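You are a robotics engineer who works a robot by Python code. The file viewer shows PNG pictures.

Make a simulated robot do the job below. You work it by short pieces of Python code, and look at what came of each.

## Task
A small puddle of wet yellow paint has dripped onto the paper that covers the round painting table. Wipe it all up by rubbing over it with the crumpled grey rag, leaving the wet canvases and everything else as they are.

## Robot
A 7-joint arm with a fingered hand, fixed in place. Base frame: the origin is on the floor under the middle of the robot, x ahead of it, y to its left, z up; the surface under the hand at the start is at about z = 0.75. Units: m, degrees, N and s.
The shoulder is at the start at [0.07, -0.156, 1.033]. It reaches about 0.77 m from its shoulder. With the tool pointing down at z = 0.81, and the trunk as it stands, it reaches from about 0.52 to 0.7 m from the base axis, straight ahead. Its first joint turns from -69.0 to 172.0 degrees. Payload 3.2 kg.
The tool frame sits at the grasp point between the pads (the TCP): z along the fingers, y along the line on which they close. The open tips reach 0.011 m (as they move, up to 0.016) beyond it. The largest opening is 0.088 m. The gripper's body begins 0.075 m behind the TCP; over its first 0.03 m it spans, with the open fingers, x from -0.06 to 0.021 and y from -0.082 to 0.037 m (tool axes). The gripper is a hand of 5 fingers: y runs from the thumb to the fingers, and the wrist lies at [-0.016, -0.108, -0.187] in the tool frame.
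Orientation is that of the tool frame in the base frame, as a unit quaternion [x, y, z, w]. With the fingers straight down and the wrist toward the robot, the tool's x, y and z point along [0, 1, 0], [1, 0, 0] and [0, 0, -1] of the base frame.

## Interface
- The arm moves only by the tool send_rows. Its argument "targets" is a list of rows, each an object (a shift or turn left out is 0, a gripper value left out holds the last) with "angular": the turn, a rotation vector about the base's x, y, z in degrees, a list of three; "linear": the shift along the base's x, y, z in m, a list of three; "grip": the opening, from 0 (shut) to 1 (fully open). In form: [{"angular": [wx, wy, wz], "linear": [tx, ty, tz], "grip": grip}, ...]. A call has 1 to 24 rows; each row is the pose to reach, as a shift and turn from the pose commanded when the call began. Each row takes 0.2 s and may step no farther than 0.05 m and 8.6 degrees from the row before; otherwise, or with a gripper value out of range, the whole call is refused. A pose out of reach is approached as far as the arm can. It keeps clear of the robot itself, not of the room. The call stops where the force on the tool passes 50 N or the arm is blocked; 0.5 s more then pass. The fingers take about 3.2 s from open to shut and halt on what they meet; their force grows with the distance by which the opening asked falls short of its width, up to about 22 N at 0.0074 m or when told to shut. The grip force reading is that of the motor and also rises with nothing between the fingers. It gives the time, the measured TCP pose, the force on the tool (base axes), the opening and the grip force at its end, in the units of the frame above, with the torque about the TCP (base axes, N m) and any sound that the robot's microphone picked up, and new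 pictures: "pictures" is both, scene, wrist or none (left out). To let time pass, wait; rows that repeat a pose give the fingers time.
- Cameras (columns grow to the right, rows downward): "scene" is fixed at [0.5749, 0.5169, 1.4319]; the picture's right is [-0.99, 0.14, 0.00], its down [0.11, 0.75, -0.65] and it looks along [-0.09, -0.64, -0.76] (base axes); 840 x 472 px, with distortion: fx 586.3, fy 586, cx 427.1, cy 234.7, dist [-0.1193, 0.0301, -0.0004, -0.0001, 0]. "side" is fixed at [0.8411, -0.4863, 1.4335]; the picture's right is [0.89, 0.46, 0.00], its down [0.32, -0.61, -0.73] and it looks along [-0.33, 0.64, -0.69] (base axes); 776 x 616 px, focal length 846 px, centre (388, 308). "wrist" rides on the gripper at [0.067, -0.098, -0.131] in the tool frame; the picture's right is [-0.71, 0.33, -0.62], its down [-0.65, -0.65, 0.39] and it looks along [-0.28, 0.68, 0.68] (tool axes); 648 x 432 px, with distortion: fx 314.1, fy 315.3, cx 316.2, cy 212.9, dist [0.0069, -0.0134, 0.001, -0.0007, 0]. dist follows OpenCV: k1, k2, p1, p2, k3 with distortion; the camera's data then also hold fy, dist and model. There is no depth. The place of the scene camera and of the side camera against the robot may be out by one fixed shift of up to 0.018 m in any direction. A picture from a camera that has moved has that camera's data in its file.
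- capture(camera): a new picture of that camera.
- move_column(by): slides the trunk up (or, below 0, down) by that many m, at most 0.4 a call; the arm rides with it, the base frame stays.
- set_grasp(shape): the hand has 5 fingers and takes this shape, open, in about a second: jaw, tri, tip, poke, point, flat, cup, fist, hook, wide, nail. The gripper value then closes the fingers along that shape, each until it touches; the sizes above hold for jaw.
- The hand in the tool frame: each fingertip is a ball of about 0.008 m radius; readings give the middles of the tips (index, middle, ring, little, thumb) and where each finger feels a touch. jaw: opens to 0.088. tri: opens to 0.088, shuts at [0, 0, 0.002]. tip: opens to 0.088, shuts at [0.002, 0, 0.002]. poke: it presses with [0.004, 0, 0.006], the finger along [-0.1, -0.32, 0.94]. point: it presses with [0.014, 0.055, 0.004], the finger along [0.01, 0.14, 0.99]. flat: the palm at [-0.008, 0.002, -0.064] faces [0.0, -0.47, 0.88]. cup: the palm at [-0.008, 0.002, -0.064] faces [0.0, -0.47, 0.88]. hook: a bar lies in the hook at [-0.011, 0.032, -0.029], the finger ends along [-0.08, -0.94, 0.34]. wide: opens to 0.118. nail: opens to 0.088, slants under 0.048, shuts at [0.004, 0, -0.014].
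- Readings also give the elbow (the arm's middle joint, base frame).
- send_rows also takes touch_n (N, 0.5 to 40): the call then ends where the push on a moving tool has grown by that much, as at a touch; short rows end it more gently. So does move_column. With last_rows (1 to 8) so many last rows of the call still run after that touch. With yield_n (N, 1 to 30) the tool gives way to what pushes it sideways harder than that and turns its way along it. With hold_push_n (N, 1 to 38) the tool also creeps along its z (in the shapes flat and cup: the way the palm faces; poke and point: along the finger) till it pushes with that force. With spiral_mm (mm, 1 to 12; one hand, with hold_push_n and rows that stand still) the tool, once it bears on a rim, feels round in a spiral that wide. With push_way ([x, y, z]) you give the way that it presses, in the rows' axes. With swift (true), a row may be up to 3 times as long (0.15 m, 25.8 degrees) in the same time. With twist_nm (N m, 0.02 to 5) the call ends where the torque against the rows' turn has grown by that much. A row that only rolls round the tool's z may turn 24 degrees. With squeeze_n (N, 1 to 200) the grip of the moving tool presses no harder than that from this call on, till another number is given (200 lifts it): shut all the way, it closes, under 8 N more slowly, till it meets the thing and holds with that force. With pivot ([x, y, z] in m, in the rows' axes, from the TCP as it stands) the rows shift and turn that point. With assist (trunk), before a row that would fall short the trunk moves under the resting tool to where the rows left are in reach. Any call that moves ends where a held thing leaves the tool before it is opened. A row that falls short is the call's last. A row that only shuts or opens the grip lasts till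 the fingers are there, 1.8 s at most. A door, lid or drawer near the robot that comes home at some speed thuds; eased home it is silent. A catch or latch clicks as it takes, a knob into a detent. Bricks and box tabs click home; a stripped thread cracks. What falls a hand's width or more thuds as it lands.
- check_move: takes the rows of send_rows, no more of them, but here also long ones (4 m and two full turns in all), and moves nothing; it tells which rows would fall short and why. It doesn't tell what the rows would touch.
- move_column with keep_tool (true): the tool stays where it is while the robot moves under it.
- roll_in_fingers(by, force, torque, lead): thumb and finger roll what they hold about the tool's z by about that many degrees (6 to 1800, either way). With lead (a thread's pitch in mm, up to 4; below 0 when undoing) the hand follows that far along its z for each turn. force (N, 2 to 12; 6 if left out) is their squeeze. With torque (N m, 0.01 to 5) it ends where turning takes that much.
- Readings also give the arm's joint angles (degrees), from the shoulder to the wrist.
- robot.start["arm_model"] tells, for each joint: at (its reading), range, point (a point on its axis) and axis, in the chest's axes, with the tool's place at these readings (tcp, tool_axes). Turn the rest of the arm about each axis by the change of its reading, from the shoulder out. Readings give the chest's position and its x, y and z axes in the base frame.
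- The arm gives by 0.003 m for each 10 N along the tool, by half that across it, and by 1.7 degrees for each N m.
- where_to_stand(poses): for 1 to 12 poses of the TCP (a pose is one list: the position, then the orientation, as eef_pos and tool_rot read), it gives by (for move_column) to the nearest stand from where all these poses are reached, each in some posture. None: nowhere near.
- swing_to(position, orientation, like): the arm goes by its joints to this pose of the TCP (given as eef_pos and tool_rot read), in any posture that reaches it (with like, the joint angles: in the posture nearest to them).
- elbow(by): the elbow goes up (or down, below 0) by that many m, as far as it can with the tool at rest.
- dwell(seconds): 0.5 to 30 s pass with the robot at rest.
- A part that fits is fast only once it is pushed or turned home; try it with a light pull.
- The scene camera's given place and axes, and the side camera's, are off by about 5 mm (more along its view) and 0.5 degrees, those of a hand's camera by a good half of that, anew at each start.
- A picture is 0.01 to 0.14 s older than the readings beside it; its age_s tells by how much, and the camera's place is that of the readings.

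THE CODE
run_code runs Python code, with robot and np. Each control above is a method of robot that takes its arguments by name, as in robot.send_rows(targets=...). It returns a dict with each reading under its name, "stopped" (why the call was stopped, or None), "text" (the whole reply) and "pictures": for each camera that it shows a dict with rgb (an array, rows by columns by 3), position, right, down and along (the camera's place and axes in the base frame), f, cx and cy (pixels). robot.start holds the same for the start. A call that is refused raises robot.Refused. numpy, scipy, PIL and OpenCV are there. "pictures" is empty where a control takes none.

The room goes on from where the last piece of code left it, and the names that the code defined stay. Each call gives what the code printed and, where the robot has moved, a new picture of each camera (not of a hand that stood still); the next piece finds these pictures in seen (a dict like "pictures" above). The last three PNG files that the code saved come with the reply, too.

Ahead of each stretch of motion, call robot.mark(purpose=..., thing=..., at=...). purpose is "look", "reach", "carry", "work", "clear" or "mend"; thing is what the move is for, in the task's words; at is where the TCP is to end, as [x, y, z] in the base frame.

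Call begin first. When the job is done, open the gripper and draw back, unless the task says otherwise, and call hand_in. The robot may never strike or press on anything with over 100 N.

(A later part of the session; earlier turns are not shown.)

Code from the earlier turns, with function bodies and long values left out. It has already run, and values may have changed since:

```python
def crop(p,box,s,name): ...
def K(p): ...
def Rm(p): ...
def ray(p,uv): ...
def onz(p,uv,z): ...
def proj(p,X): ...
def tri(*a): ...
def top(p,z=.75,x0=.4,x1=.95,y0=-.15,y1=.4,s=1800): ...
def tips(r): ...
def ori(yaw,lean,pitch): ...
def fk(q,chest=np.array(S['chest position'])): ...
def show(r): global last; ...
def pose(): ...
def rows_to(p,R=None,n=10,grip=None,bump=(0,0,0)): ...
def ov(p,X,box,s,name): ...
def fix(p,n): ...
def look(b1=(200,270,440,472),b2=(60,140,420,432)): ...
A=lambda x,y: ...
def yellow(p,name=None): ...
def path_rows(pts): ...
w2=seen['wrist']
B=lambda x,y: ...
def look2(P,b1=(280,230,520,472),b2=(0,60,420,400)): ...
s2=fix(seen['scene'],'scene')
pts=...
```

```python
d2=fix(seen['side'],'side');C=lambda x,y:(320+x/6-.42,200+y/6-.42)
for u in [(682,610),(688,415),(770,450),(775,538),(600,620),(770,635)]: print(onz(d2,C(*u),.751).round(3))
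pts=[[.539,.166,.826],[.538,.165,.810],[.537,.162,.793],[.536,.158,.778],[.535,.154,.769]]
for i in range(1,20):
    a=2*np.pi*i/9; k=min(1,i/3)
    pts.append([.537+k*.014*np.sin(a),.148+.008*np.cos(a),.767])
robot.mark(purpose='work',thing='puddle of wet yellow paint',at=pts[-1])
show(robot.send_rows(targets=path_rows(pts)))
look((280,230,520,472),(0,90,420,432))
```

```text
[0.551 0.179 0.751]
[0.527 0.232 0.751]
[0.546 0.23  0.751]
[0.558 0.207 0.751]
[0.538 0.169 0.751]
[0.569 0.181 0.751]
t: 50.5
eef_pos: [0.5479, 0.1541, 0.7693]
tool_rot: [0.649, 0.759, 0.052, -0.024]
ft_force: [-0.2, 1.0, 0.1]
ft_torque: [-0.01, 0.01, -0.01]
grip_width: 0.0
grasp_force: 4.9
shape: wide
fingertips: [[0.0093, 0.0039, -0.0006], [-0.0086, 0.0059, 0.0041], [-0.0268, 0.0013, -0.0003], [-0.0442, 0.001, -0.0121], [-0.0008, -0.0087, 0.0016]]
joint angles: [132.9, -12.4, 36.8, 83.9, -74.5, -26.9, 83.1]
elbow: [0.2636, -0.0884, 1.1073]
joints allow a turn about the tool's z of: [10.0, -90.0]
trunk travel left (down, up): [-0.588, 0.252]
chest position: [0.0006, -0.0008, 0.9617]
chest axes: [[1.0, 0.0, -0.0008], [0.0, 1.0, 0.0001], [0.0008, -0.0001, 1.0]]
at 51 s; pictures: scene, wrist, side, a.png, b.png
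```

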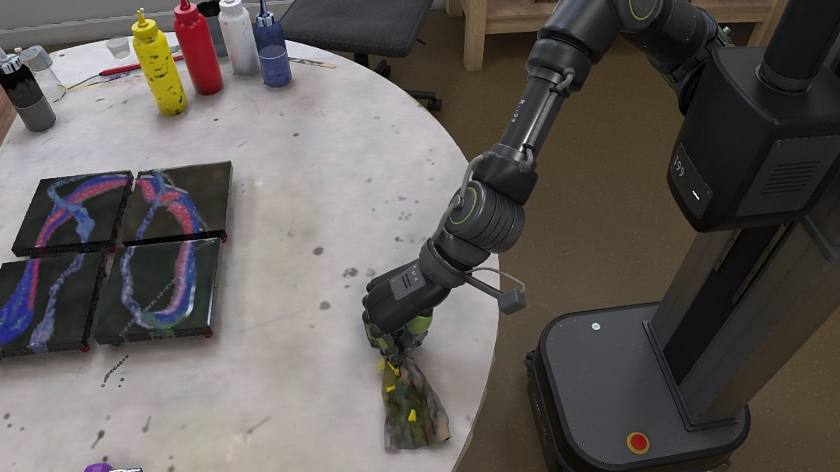

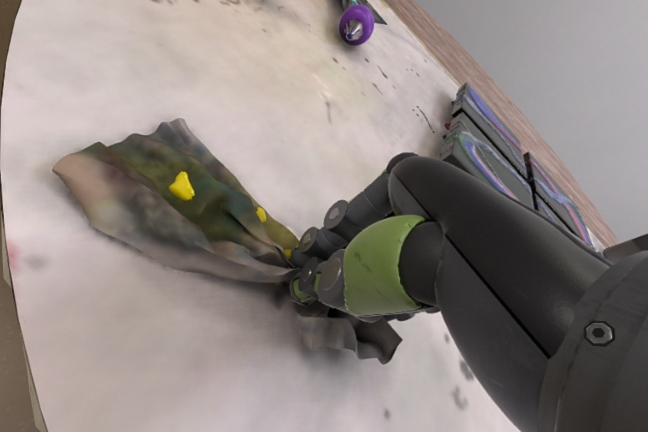

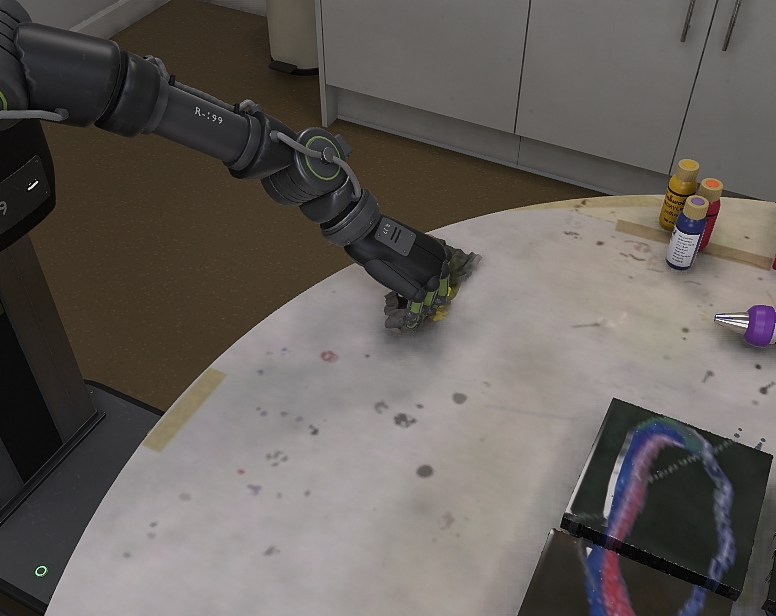

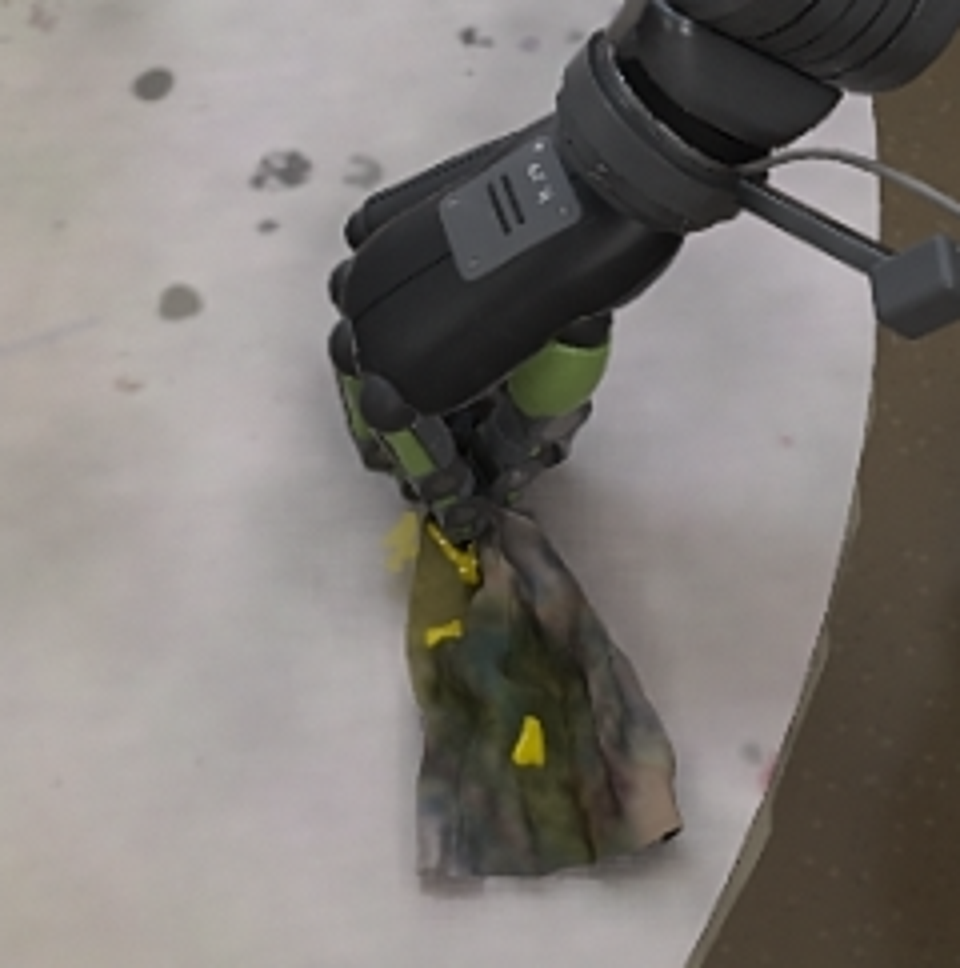

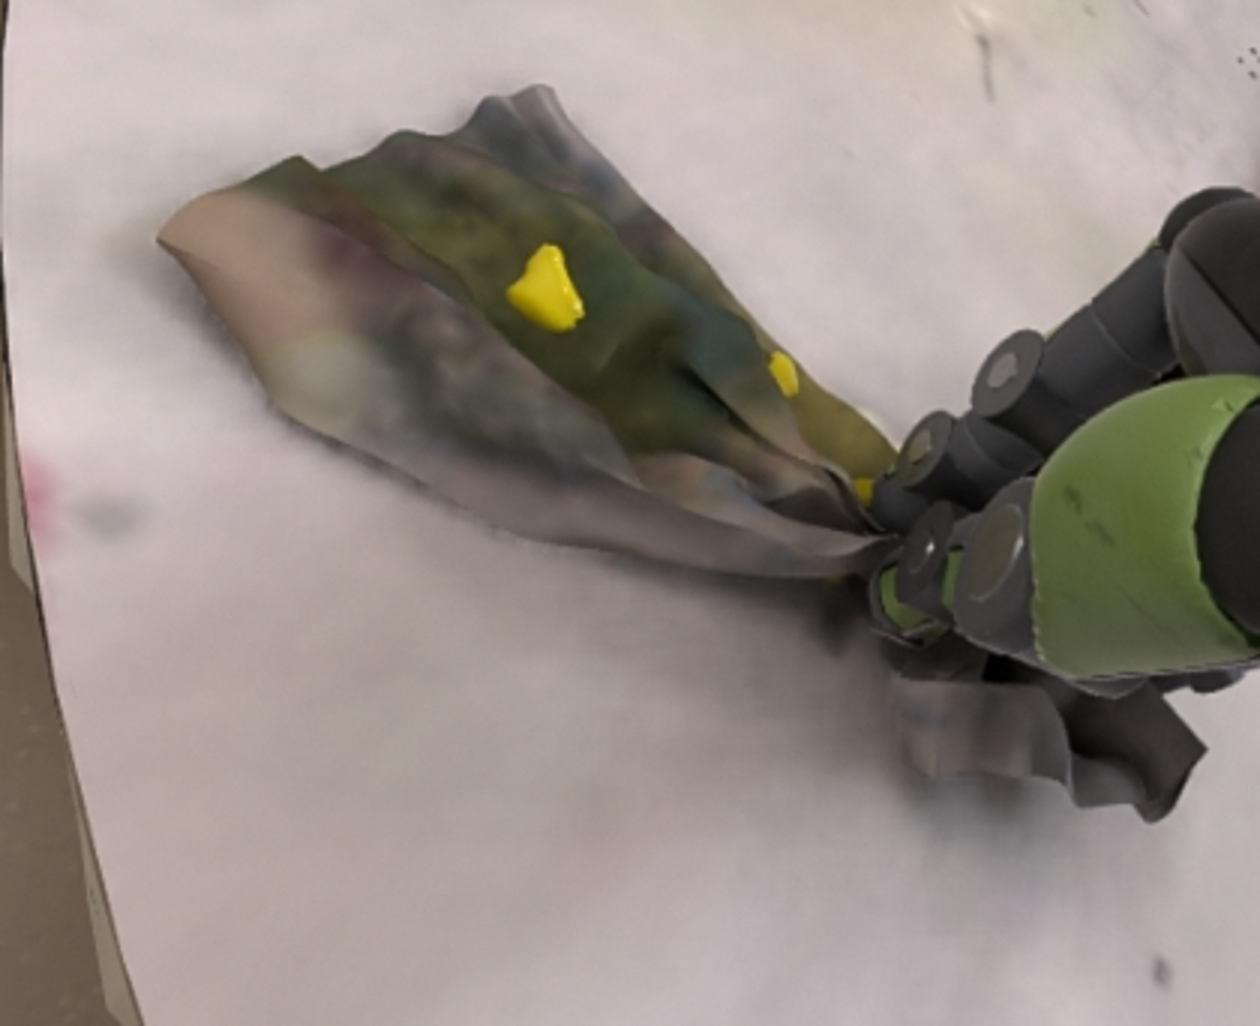

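```python
pts=[]
for i in range(20,44):
    a=2*np.pi*i/9; k=min(1,(i-19)/20)
    pts.append([.539+.026*min(1,k*1.5)+.016*np.sin(a),.148-.036*k+.010*np.cos(a),.7665])
robot.mark(purpose='work',thing='puddle of wet yellow paint',at=pts[-1])
show(robot.send_rows(targets=path_rows(pts)))
look((280,230,520,472),(0,90,420,432))
```

```text
t: 56.5
eef_pos: [0.5474, 0.1131, 0.7646]
tool_rot: [0.649, 0.759, 0.052, -0.023]
ft_force: [-0.1, 0.2, 0.7]
ft_torque: [-0.02, 0.0, 0.03]
grip_width: 0.0
grasp_force: 4.8
shape: wide
fingertips: [[0.0093, 0.0039, -0.0006], [-0.0086, 0.0059, 0.0041], [-0.0268, 0.0013, -0.0003], [-0.0442, 0.001, -0.0121], [-0.0008, -0.0087, 0.0016]]
joint angles: [136.6, -8.7, 32.4, 91.6, -78.0, -21.4, 86.0]
elbow: [0.2563, -0.1007, 1.1243]
joints allow a turn about the tool's z of: [20.0, -20.0]
trunk travel left (down, up): [-0.588, 0.252]
chest position: [0.0006, -0.0008, 0.9621]
chest axes: [[1.0, 0.0, -0.0009], [0.0, 1.0, 0.0001], [0.0009, -0.0001, 1.0]]
at 57 s; pictures: scene, wrist, side, a.png, b.png
```

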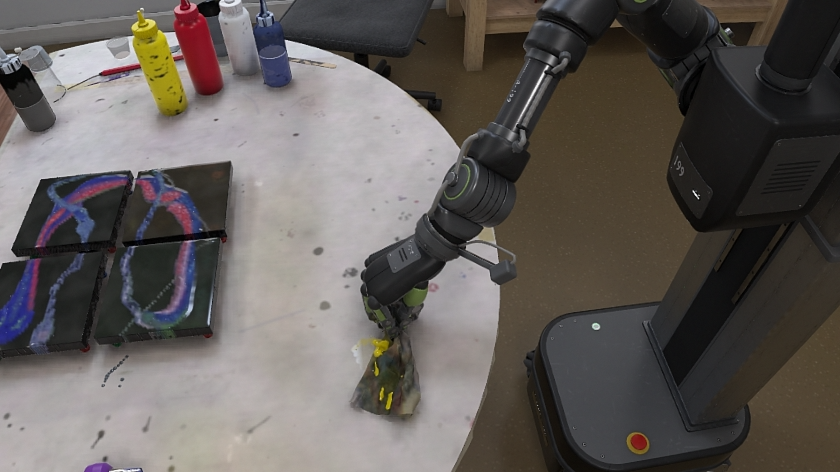

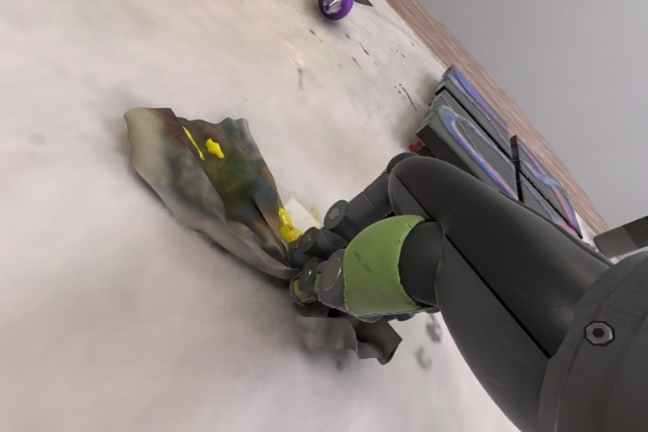

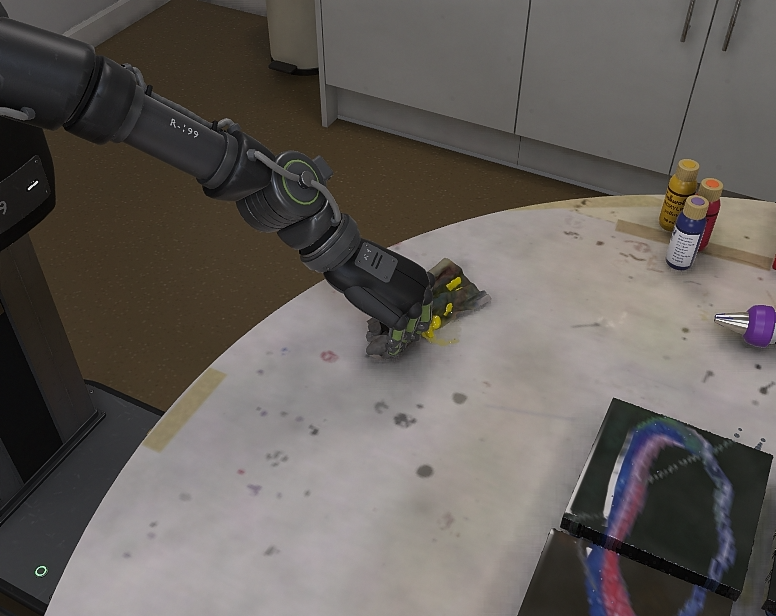

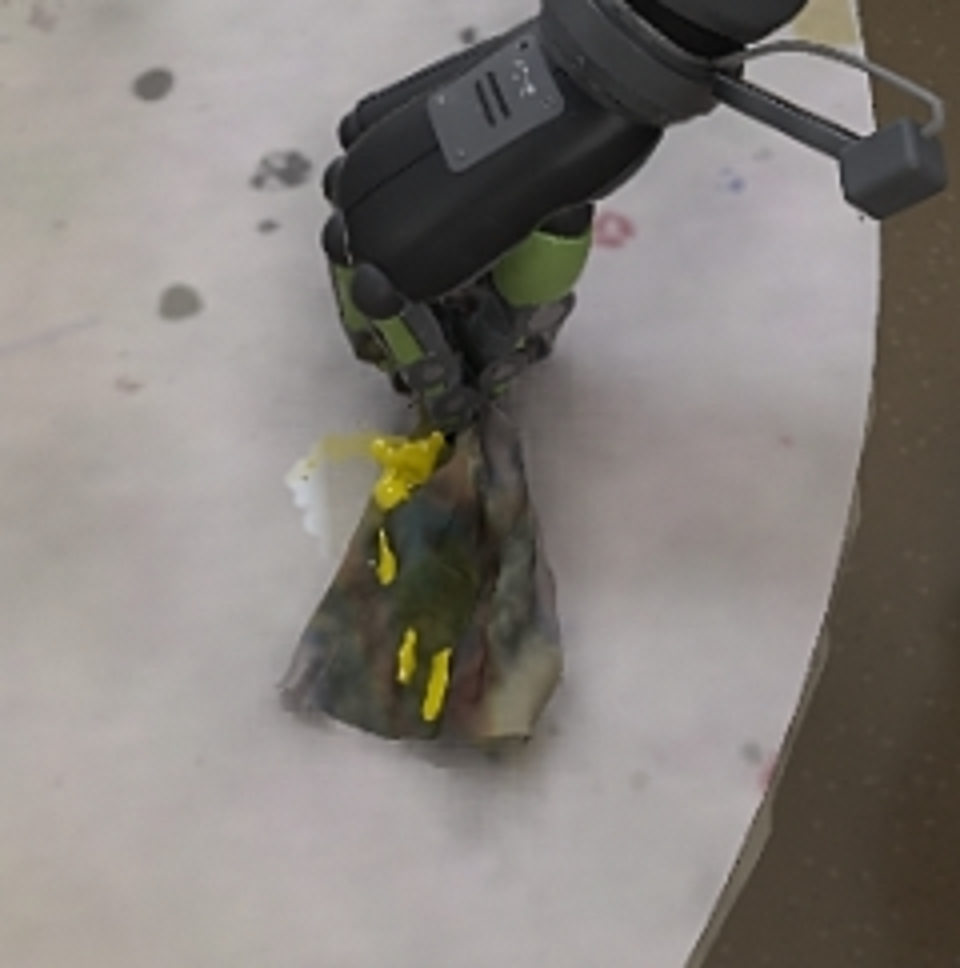

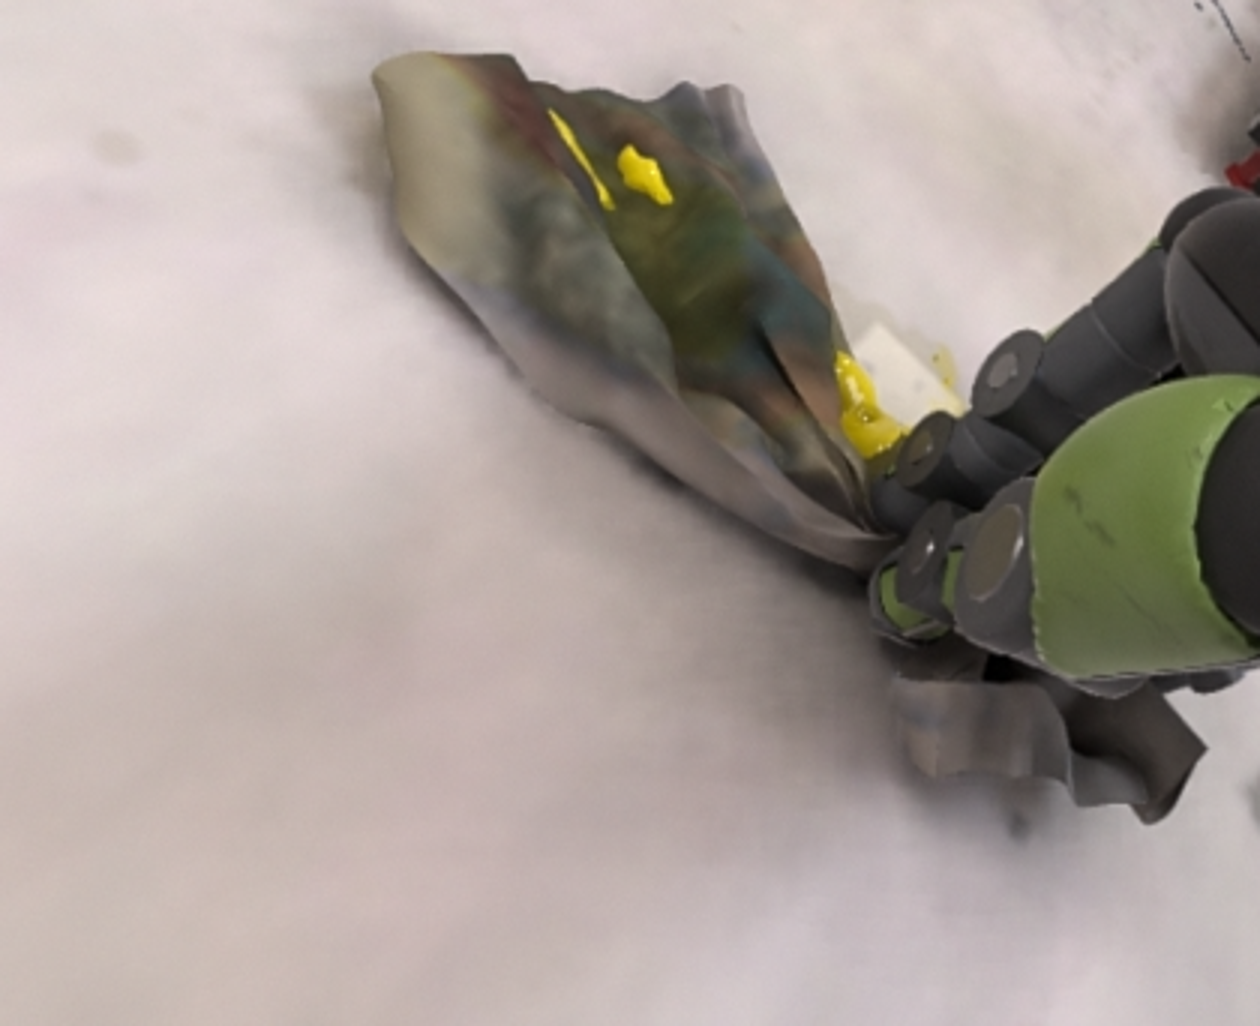

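```python
s2=fix(seen['scene'],'scene')
for u in [(290,480),(320,440),(400,465),(330,545),(435,690),(640,780)]: print(onz(s2,A(*u),.751).round(3))
def prow(pts,Rs):
    p0,Rc=pose(); return [{'linear':(np.array(p)-p0).tolist(),'angular':(R*Rc.inv()).as_rotvec(degrees=True).tolist()} for p,R in zip(pts,Rs)]
pts=[[.5474,.113,.769],[.5474,.113,.781],[.549,.112,.798],[.556,.108,.816],[.572,.097,.831],[.592,.083,.839],[.608,.073,.841],[.615,.070,.840]]
Rs=[ori(9,6,3+15*s) for s in (0,0,.05,.2,.45,.72,.92,1)]
robot.mark(purpose='work',thing='puddle of wet yellow paint',at=pts[-1])
show(robot.send_rows(targets=prow(pts,Rs)))
look((280,230,520,472),(0,90,420,432))
crop(robot.capture(camera='side')['pictures']['side'],(350,230,540,380),6,'c.png')
```

```text
[0.603 0.131 0.751]
[0.593 0.118 0.751]
[0.568 0.131 0.751]
[0.592 0.157 0.751]
[0.564 0.21  0.751]
[0.507 0.247 0.751]
t: 59.0
eef_pos: [0.6153, 0.0708, 0.8409]
tool_rot: [0.635, 0.756, 0.151, 0.06]
ft_force: [-0.1, -0.6, 0.3]
ft_torque: [0.01, 0.02, -0.02]
grip_width: 0.0
grasp_force: 5.7
shape: wide
fingertips: [[0.0091, 0.0029, -0.0011], [-0.0096, 0.0046, 0.0041], [-0.0268, 0.0013, -0.0003], [-0.0442, 0.001, -0.0121], [-0.0009, -0.01, 0.0019]]
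joint angles: [142.7, -5.7, 25.0, 91.0, -105.6, -13.6, 109.0]
elbow: [0.2398, -0.1183, 1.1427]
joints allow a turn about the tool's z of: [50.0, -90.0]
trunk travel left (down, up): [-0.588, 0.252]
chest position: [0.0006, -0.0011, 0.9618]
chest axes: [[1.0, 0.0, -0.0008], [0.0, 1.0, 0.0004], [0.0008, -0.0004, 1.0]]
at 61 s; pictures: scene, wrist, side, a.png, b.png, c.png
```

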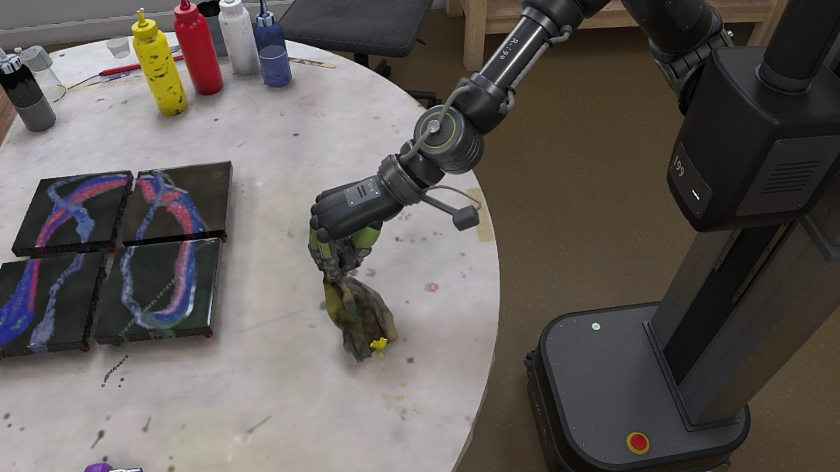

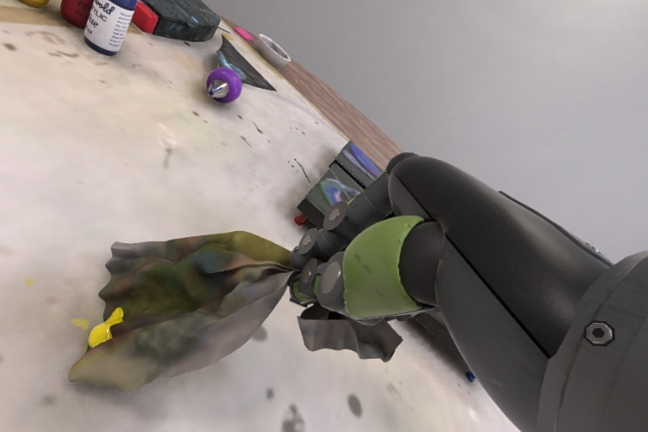

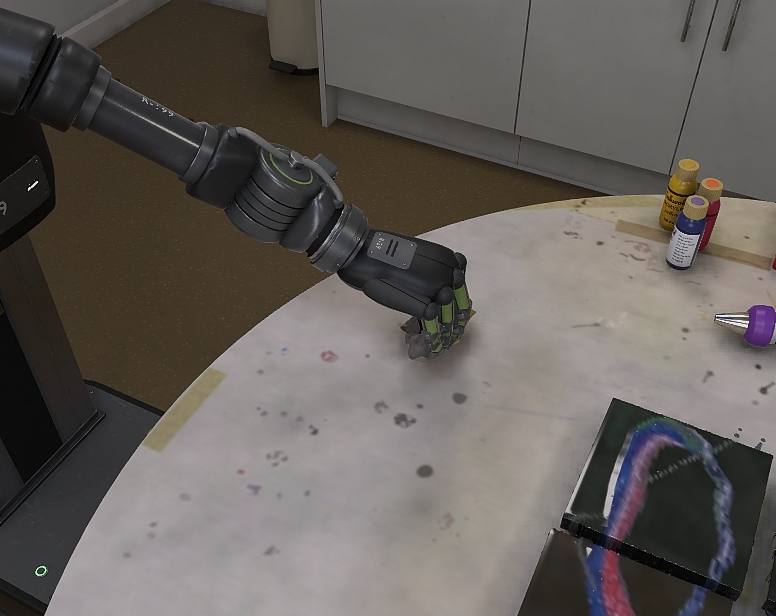

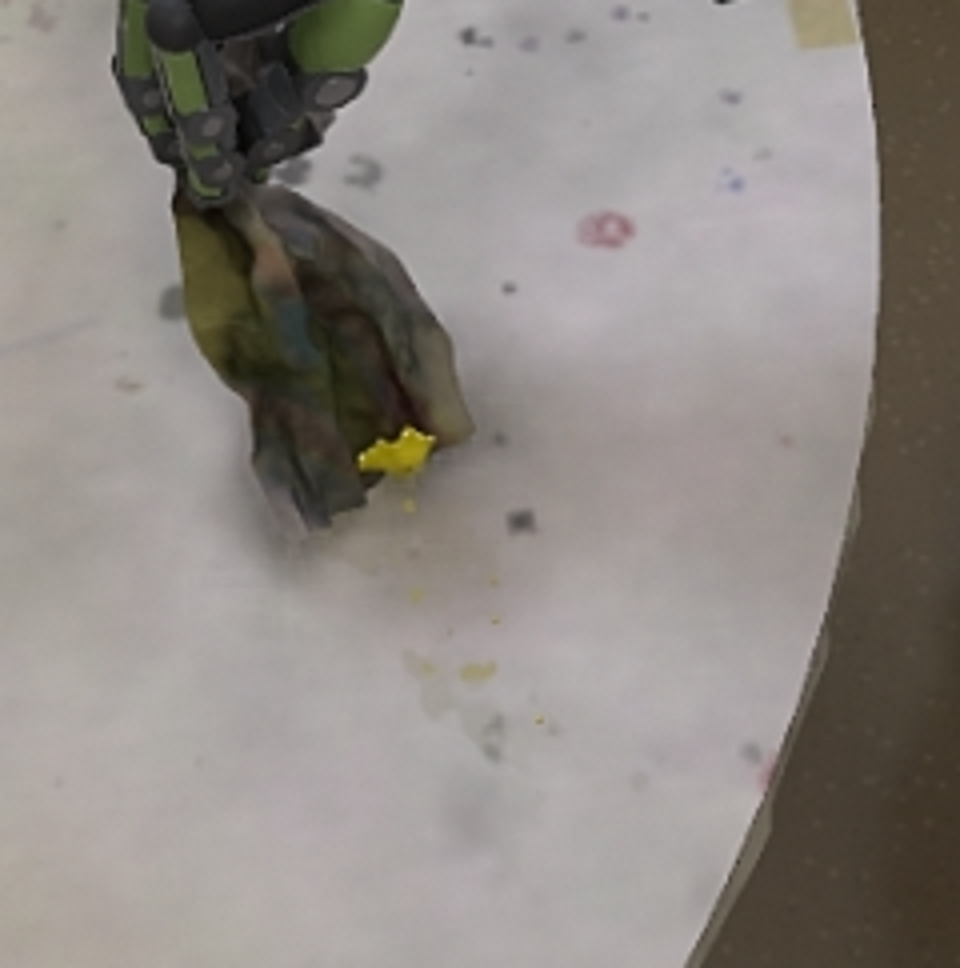

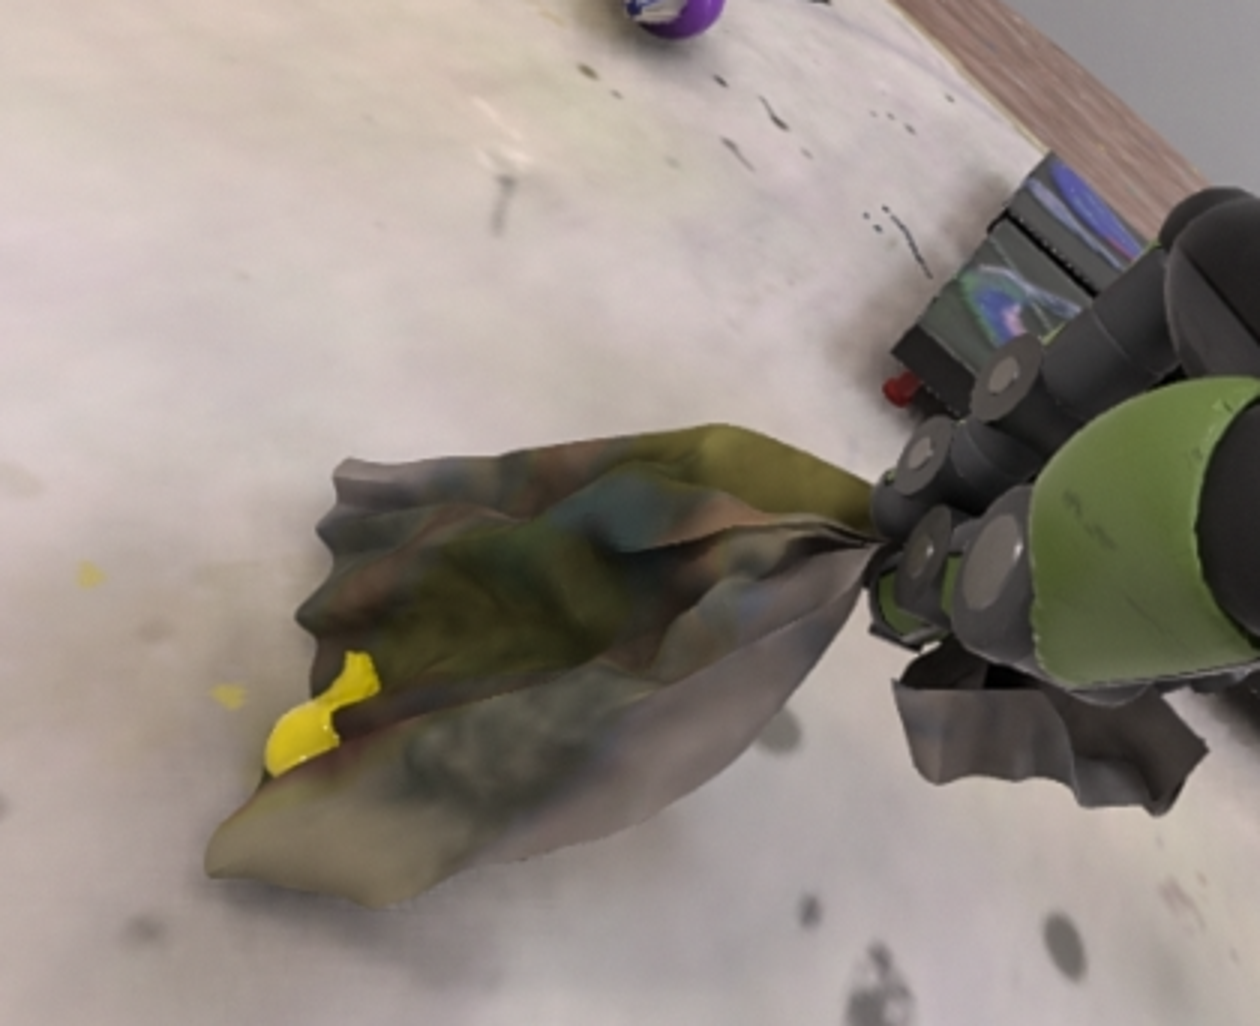

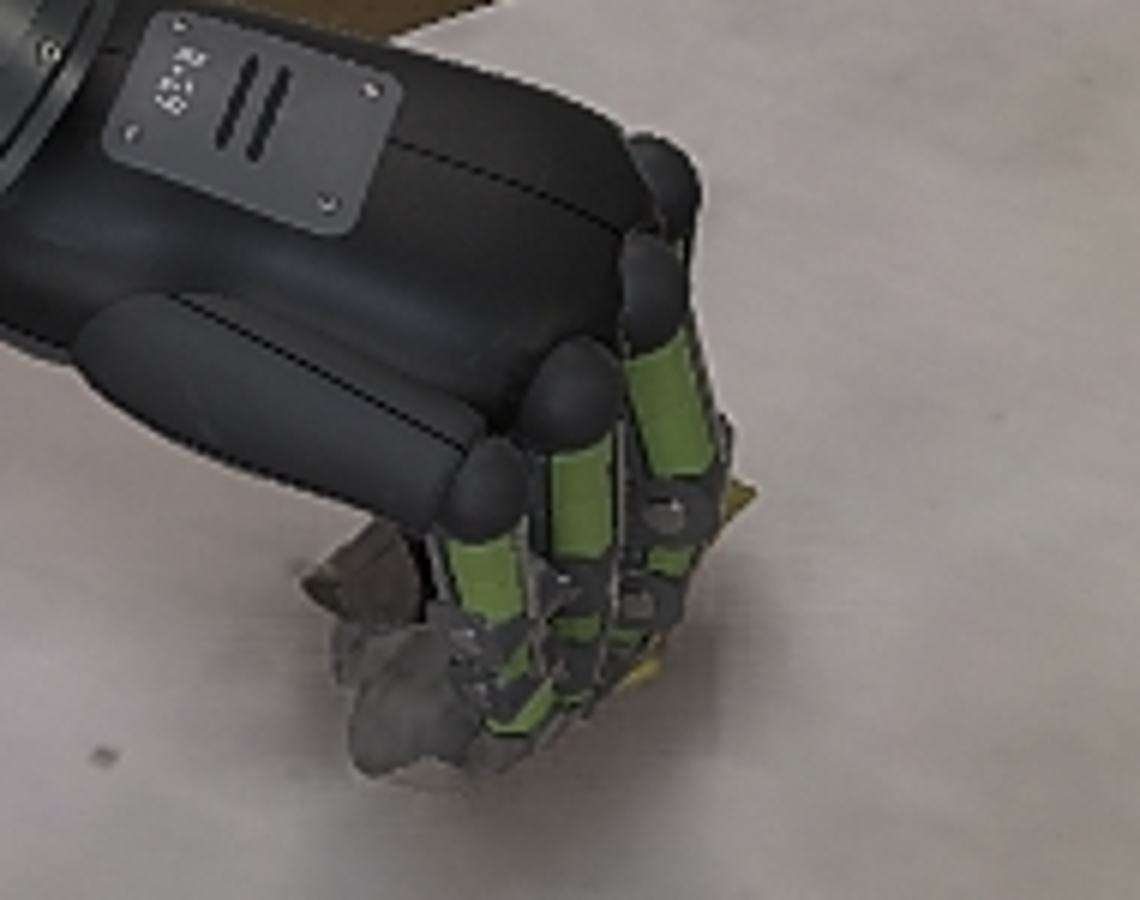

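```python
s2=fix(seen['scene'],'scene');w2=seen['wrist'];B=lambda x,y:(x/3-.33,90+y/3-.33)
print(tri((s2,A(472,435)),(w2,B(208,870))),tri((s2,A(305,538)),(w2,B(345,460))))
for u in [(410,505),(415,596),(494,582),(478,671),(425,667),(540,719)]: print(onz(s2,A(*u),.751).round(3))
pts=[[.614,.066,.836],[.612,.055,.824],[.609,.043,.807],[.606,.038,.790],[.604,.040,.780]]
for i in range(1,20):
    a=2*np.pi*i/9; k=min(1,i/3)
    pts.append([.602+k*.014*np.sin(a),.048+.012*min(1,i/12)-.009*np.cos(a),.777])
robot.mark(purpose='work',thing='puddle of wet yellow paint',at=pts[-1])
show(robot.send_rows(targets=path_rows(pts)))
look((260,220,500,462),(0,90,420,432))
```

```text
(array([0.5428, 0.1242, 0.753 ]), [array([-0.0005,  0.0003, -0.0001]), array([ 0.0005, -0.0003,  0.0001])]) (array([0.5987, 0.1643, 0.7717]), [array([-0.0001,  0.0001, -0.    ]), array([ 0.0001, -0.0001,  0.    ])])
[0.566 0.146 0.751]
[0.567 0.178 0.751]
[0.542 0.176 0.751]
[0.551 0.206 0.751]
[0.567 0.202 0.751]
[0.534 0.224 0.751]
t: 67.0
eef_pos: [0.6128, 0.0524, 0.7771]
tool_rot: [0.635, 0.755, 0.151, 0.06]
ft_force: [0.7, -0.5, 0.2]
ft_torque: [0.01, 0.02, -0.01]
grip_width: 0.0
grasp_force: 6.0
shape: wide
fingertips: [[0.0091, 0.0029, -0.0011], [-0.0096, 0.0046, 0.0041], [-0.0268, 0.0013, -0.0003], [-0.0442, 0.001, -0.0121], [-0.0016, -0.0093, 0.0016]]
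joint angles: [130.4, 4.2, 30.7, 93.4, -133.0, -23.5, 122.8]
elbow: [0.2733, -0.1602, 1.1048]
joints allow a turn about the tool's z of: [90.0, -100.0]
trunk travel left (down, up): [-0.588, 0.252]
chest position: [0.0005, 0.0003, 0.9622]
chest axes: [[1.0, 0.0, -0.0009], [0.0, 1.0, 0.0006], [0.0009, -0.0006, 1.0]]
at 67 s; pictures: scene, wrist, side, a.png, b.png
```

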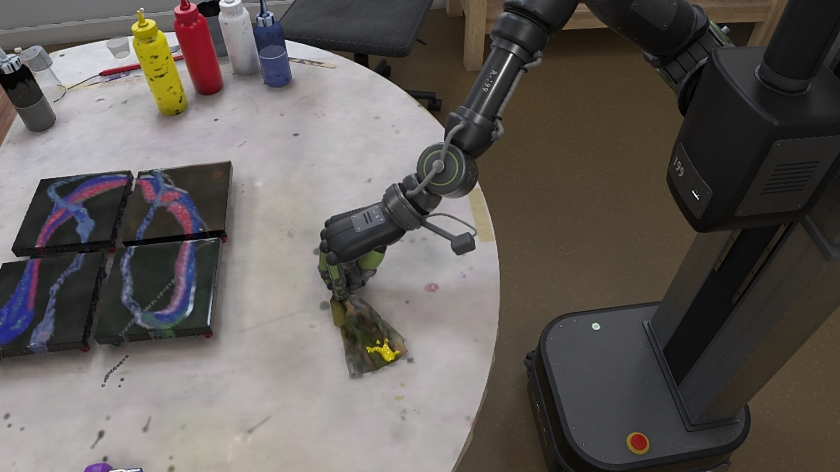

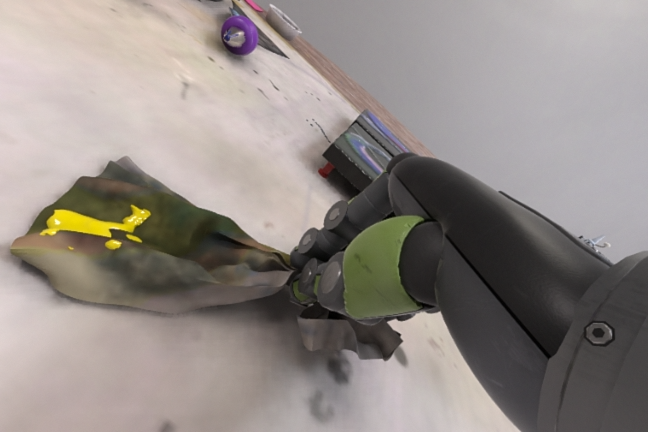

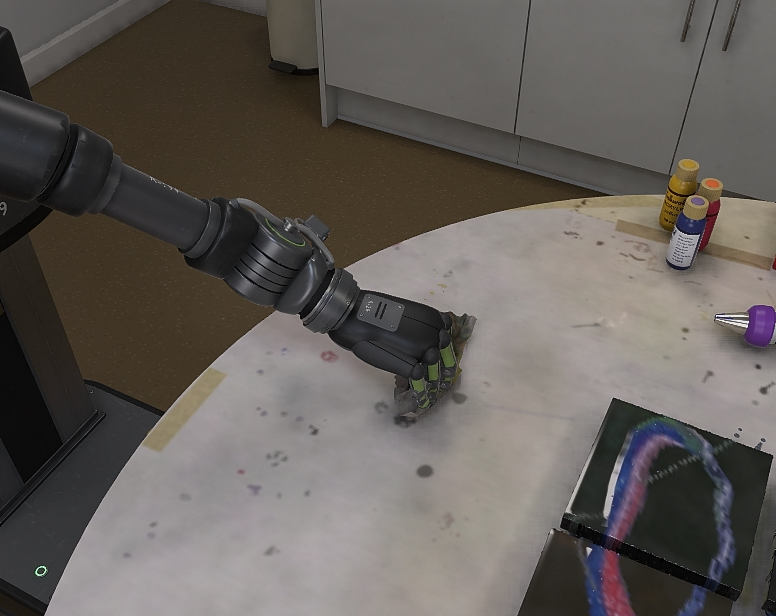

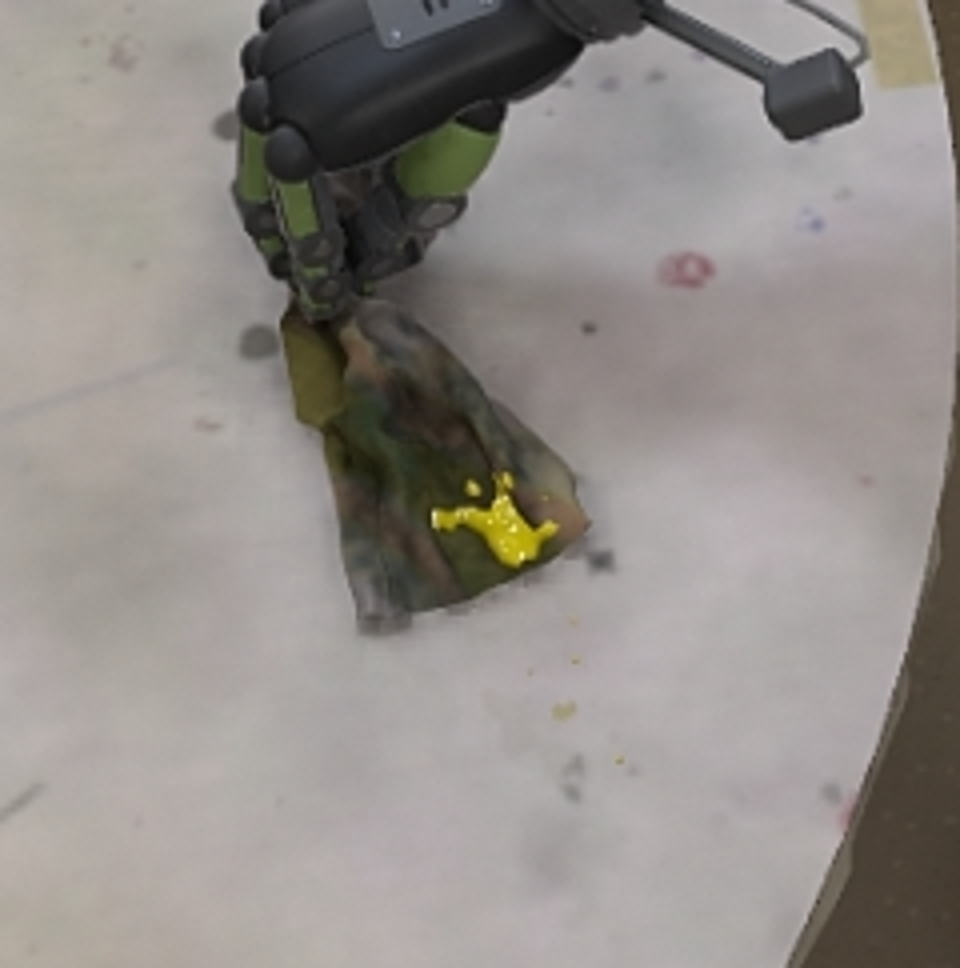

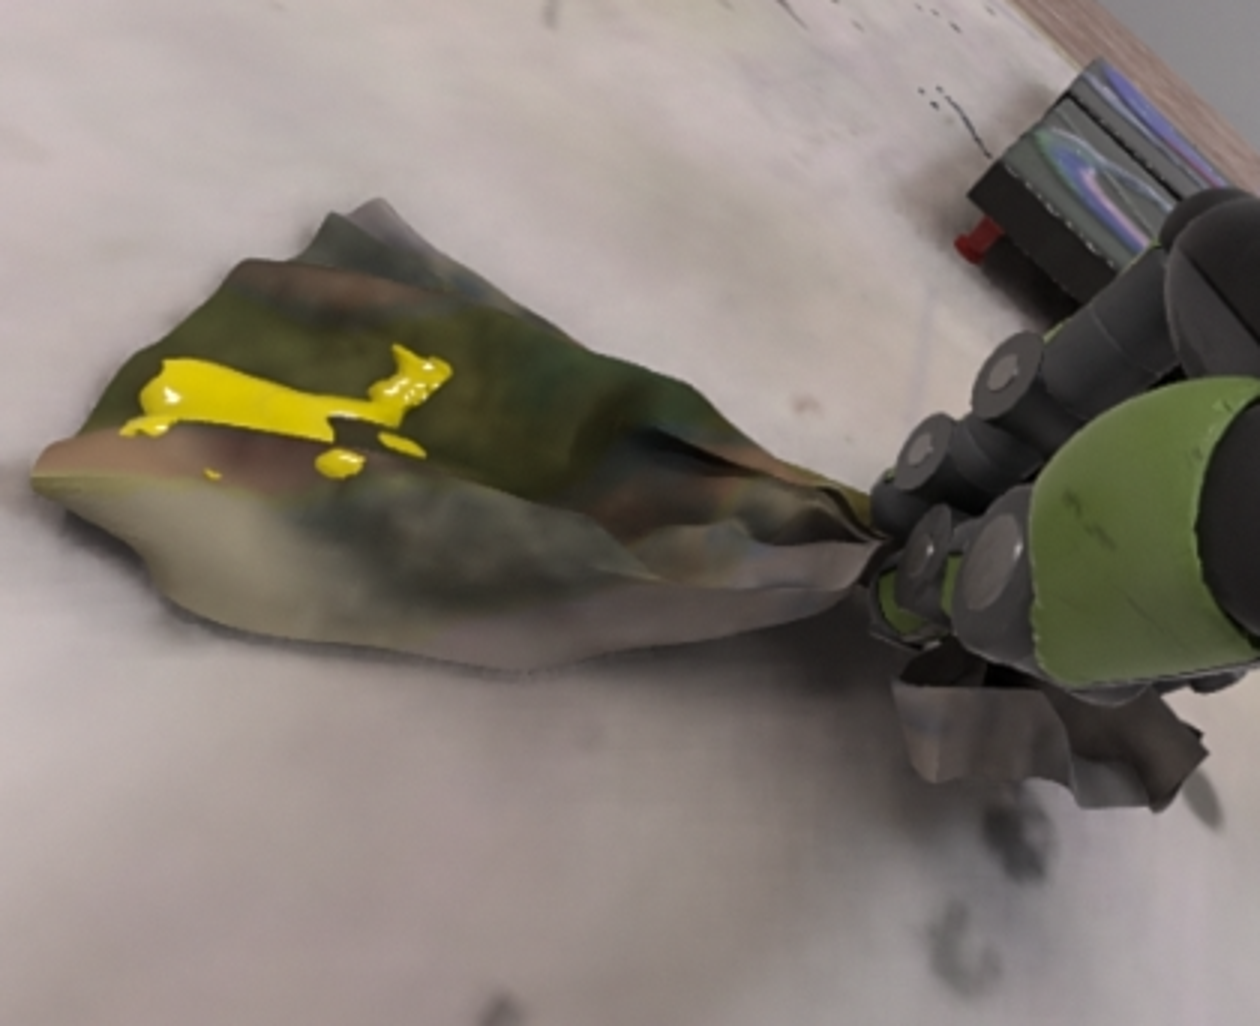

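```python
p0,_=pose();pts=[]
for i in range(1,25):
    a=2*np.pi*i/9; k=min(1,i/12)
    pts.append([p0[0]-.014+.004*k+.014*np.cos(a),p0[1]+.045*k-.010*np.sin(a)*min(1,i/6),.777-.005*k])
robot.mark(purpose='work',thing='puddle of wet yellow paint',at=pts[-1])
show(robot.send_rows(targets=path_rows(pts)))
look((260,220,500,462),(0,90,420,432))
```

```text
t: 72.6
eef_pos: [0.5957, 0.1075, 0.7705]
tool_rot: [0.635, 0.755, 0.15, 0.059]
ft_force: [-1.1, -0.2, -0.2]
ft_torque: [-0.03, 0.01, 0.0]
grip_width: 0.0
grasp_force: 5.5
shape: wide
fingertips: [[0.0091, 0.0029, -0.0011], [-0.0096, 0.0046, 0.0041], [-0.0268, 0.0013, -0.0003], [-0.0442, 0.001, -0.0121], [-0.0016, -0.0093, 0.0016]]
joint angles: [129.1, -3.6, 34.5, 91.0, -126.8, -28.0, 122.6]
elbow: [0.2753, -0.1269, 1.0998]
joints allow a turn about the tool's z of: [70.0, -100.0]
trunk travel left (down, up): [-0.588, 0.252]
chest position: [0.0006, 0.0001, 0.9613]
chest axes: [[1.0, 0.0, -0.0011], [0.0, 1.0, 0.0003], [0.0011, -0.0003, 1.0]]
at 73 s; pictures: scene, wrist, side, a.png, b.png
```

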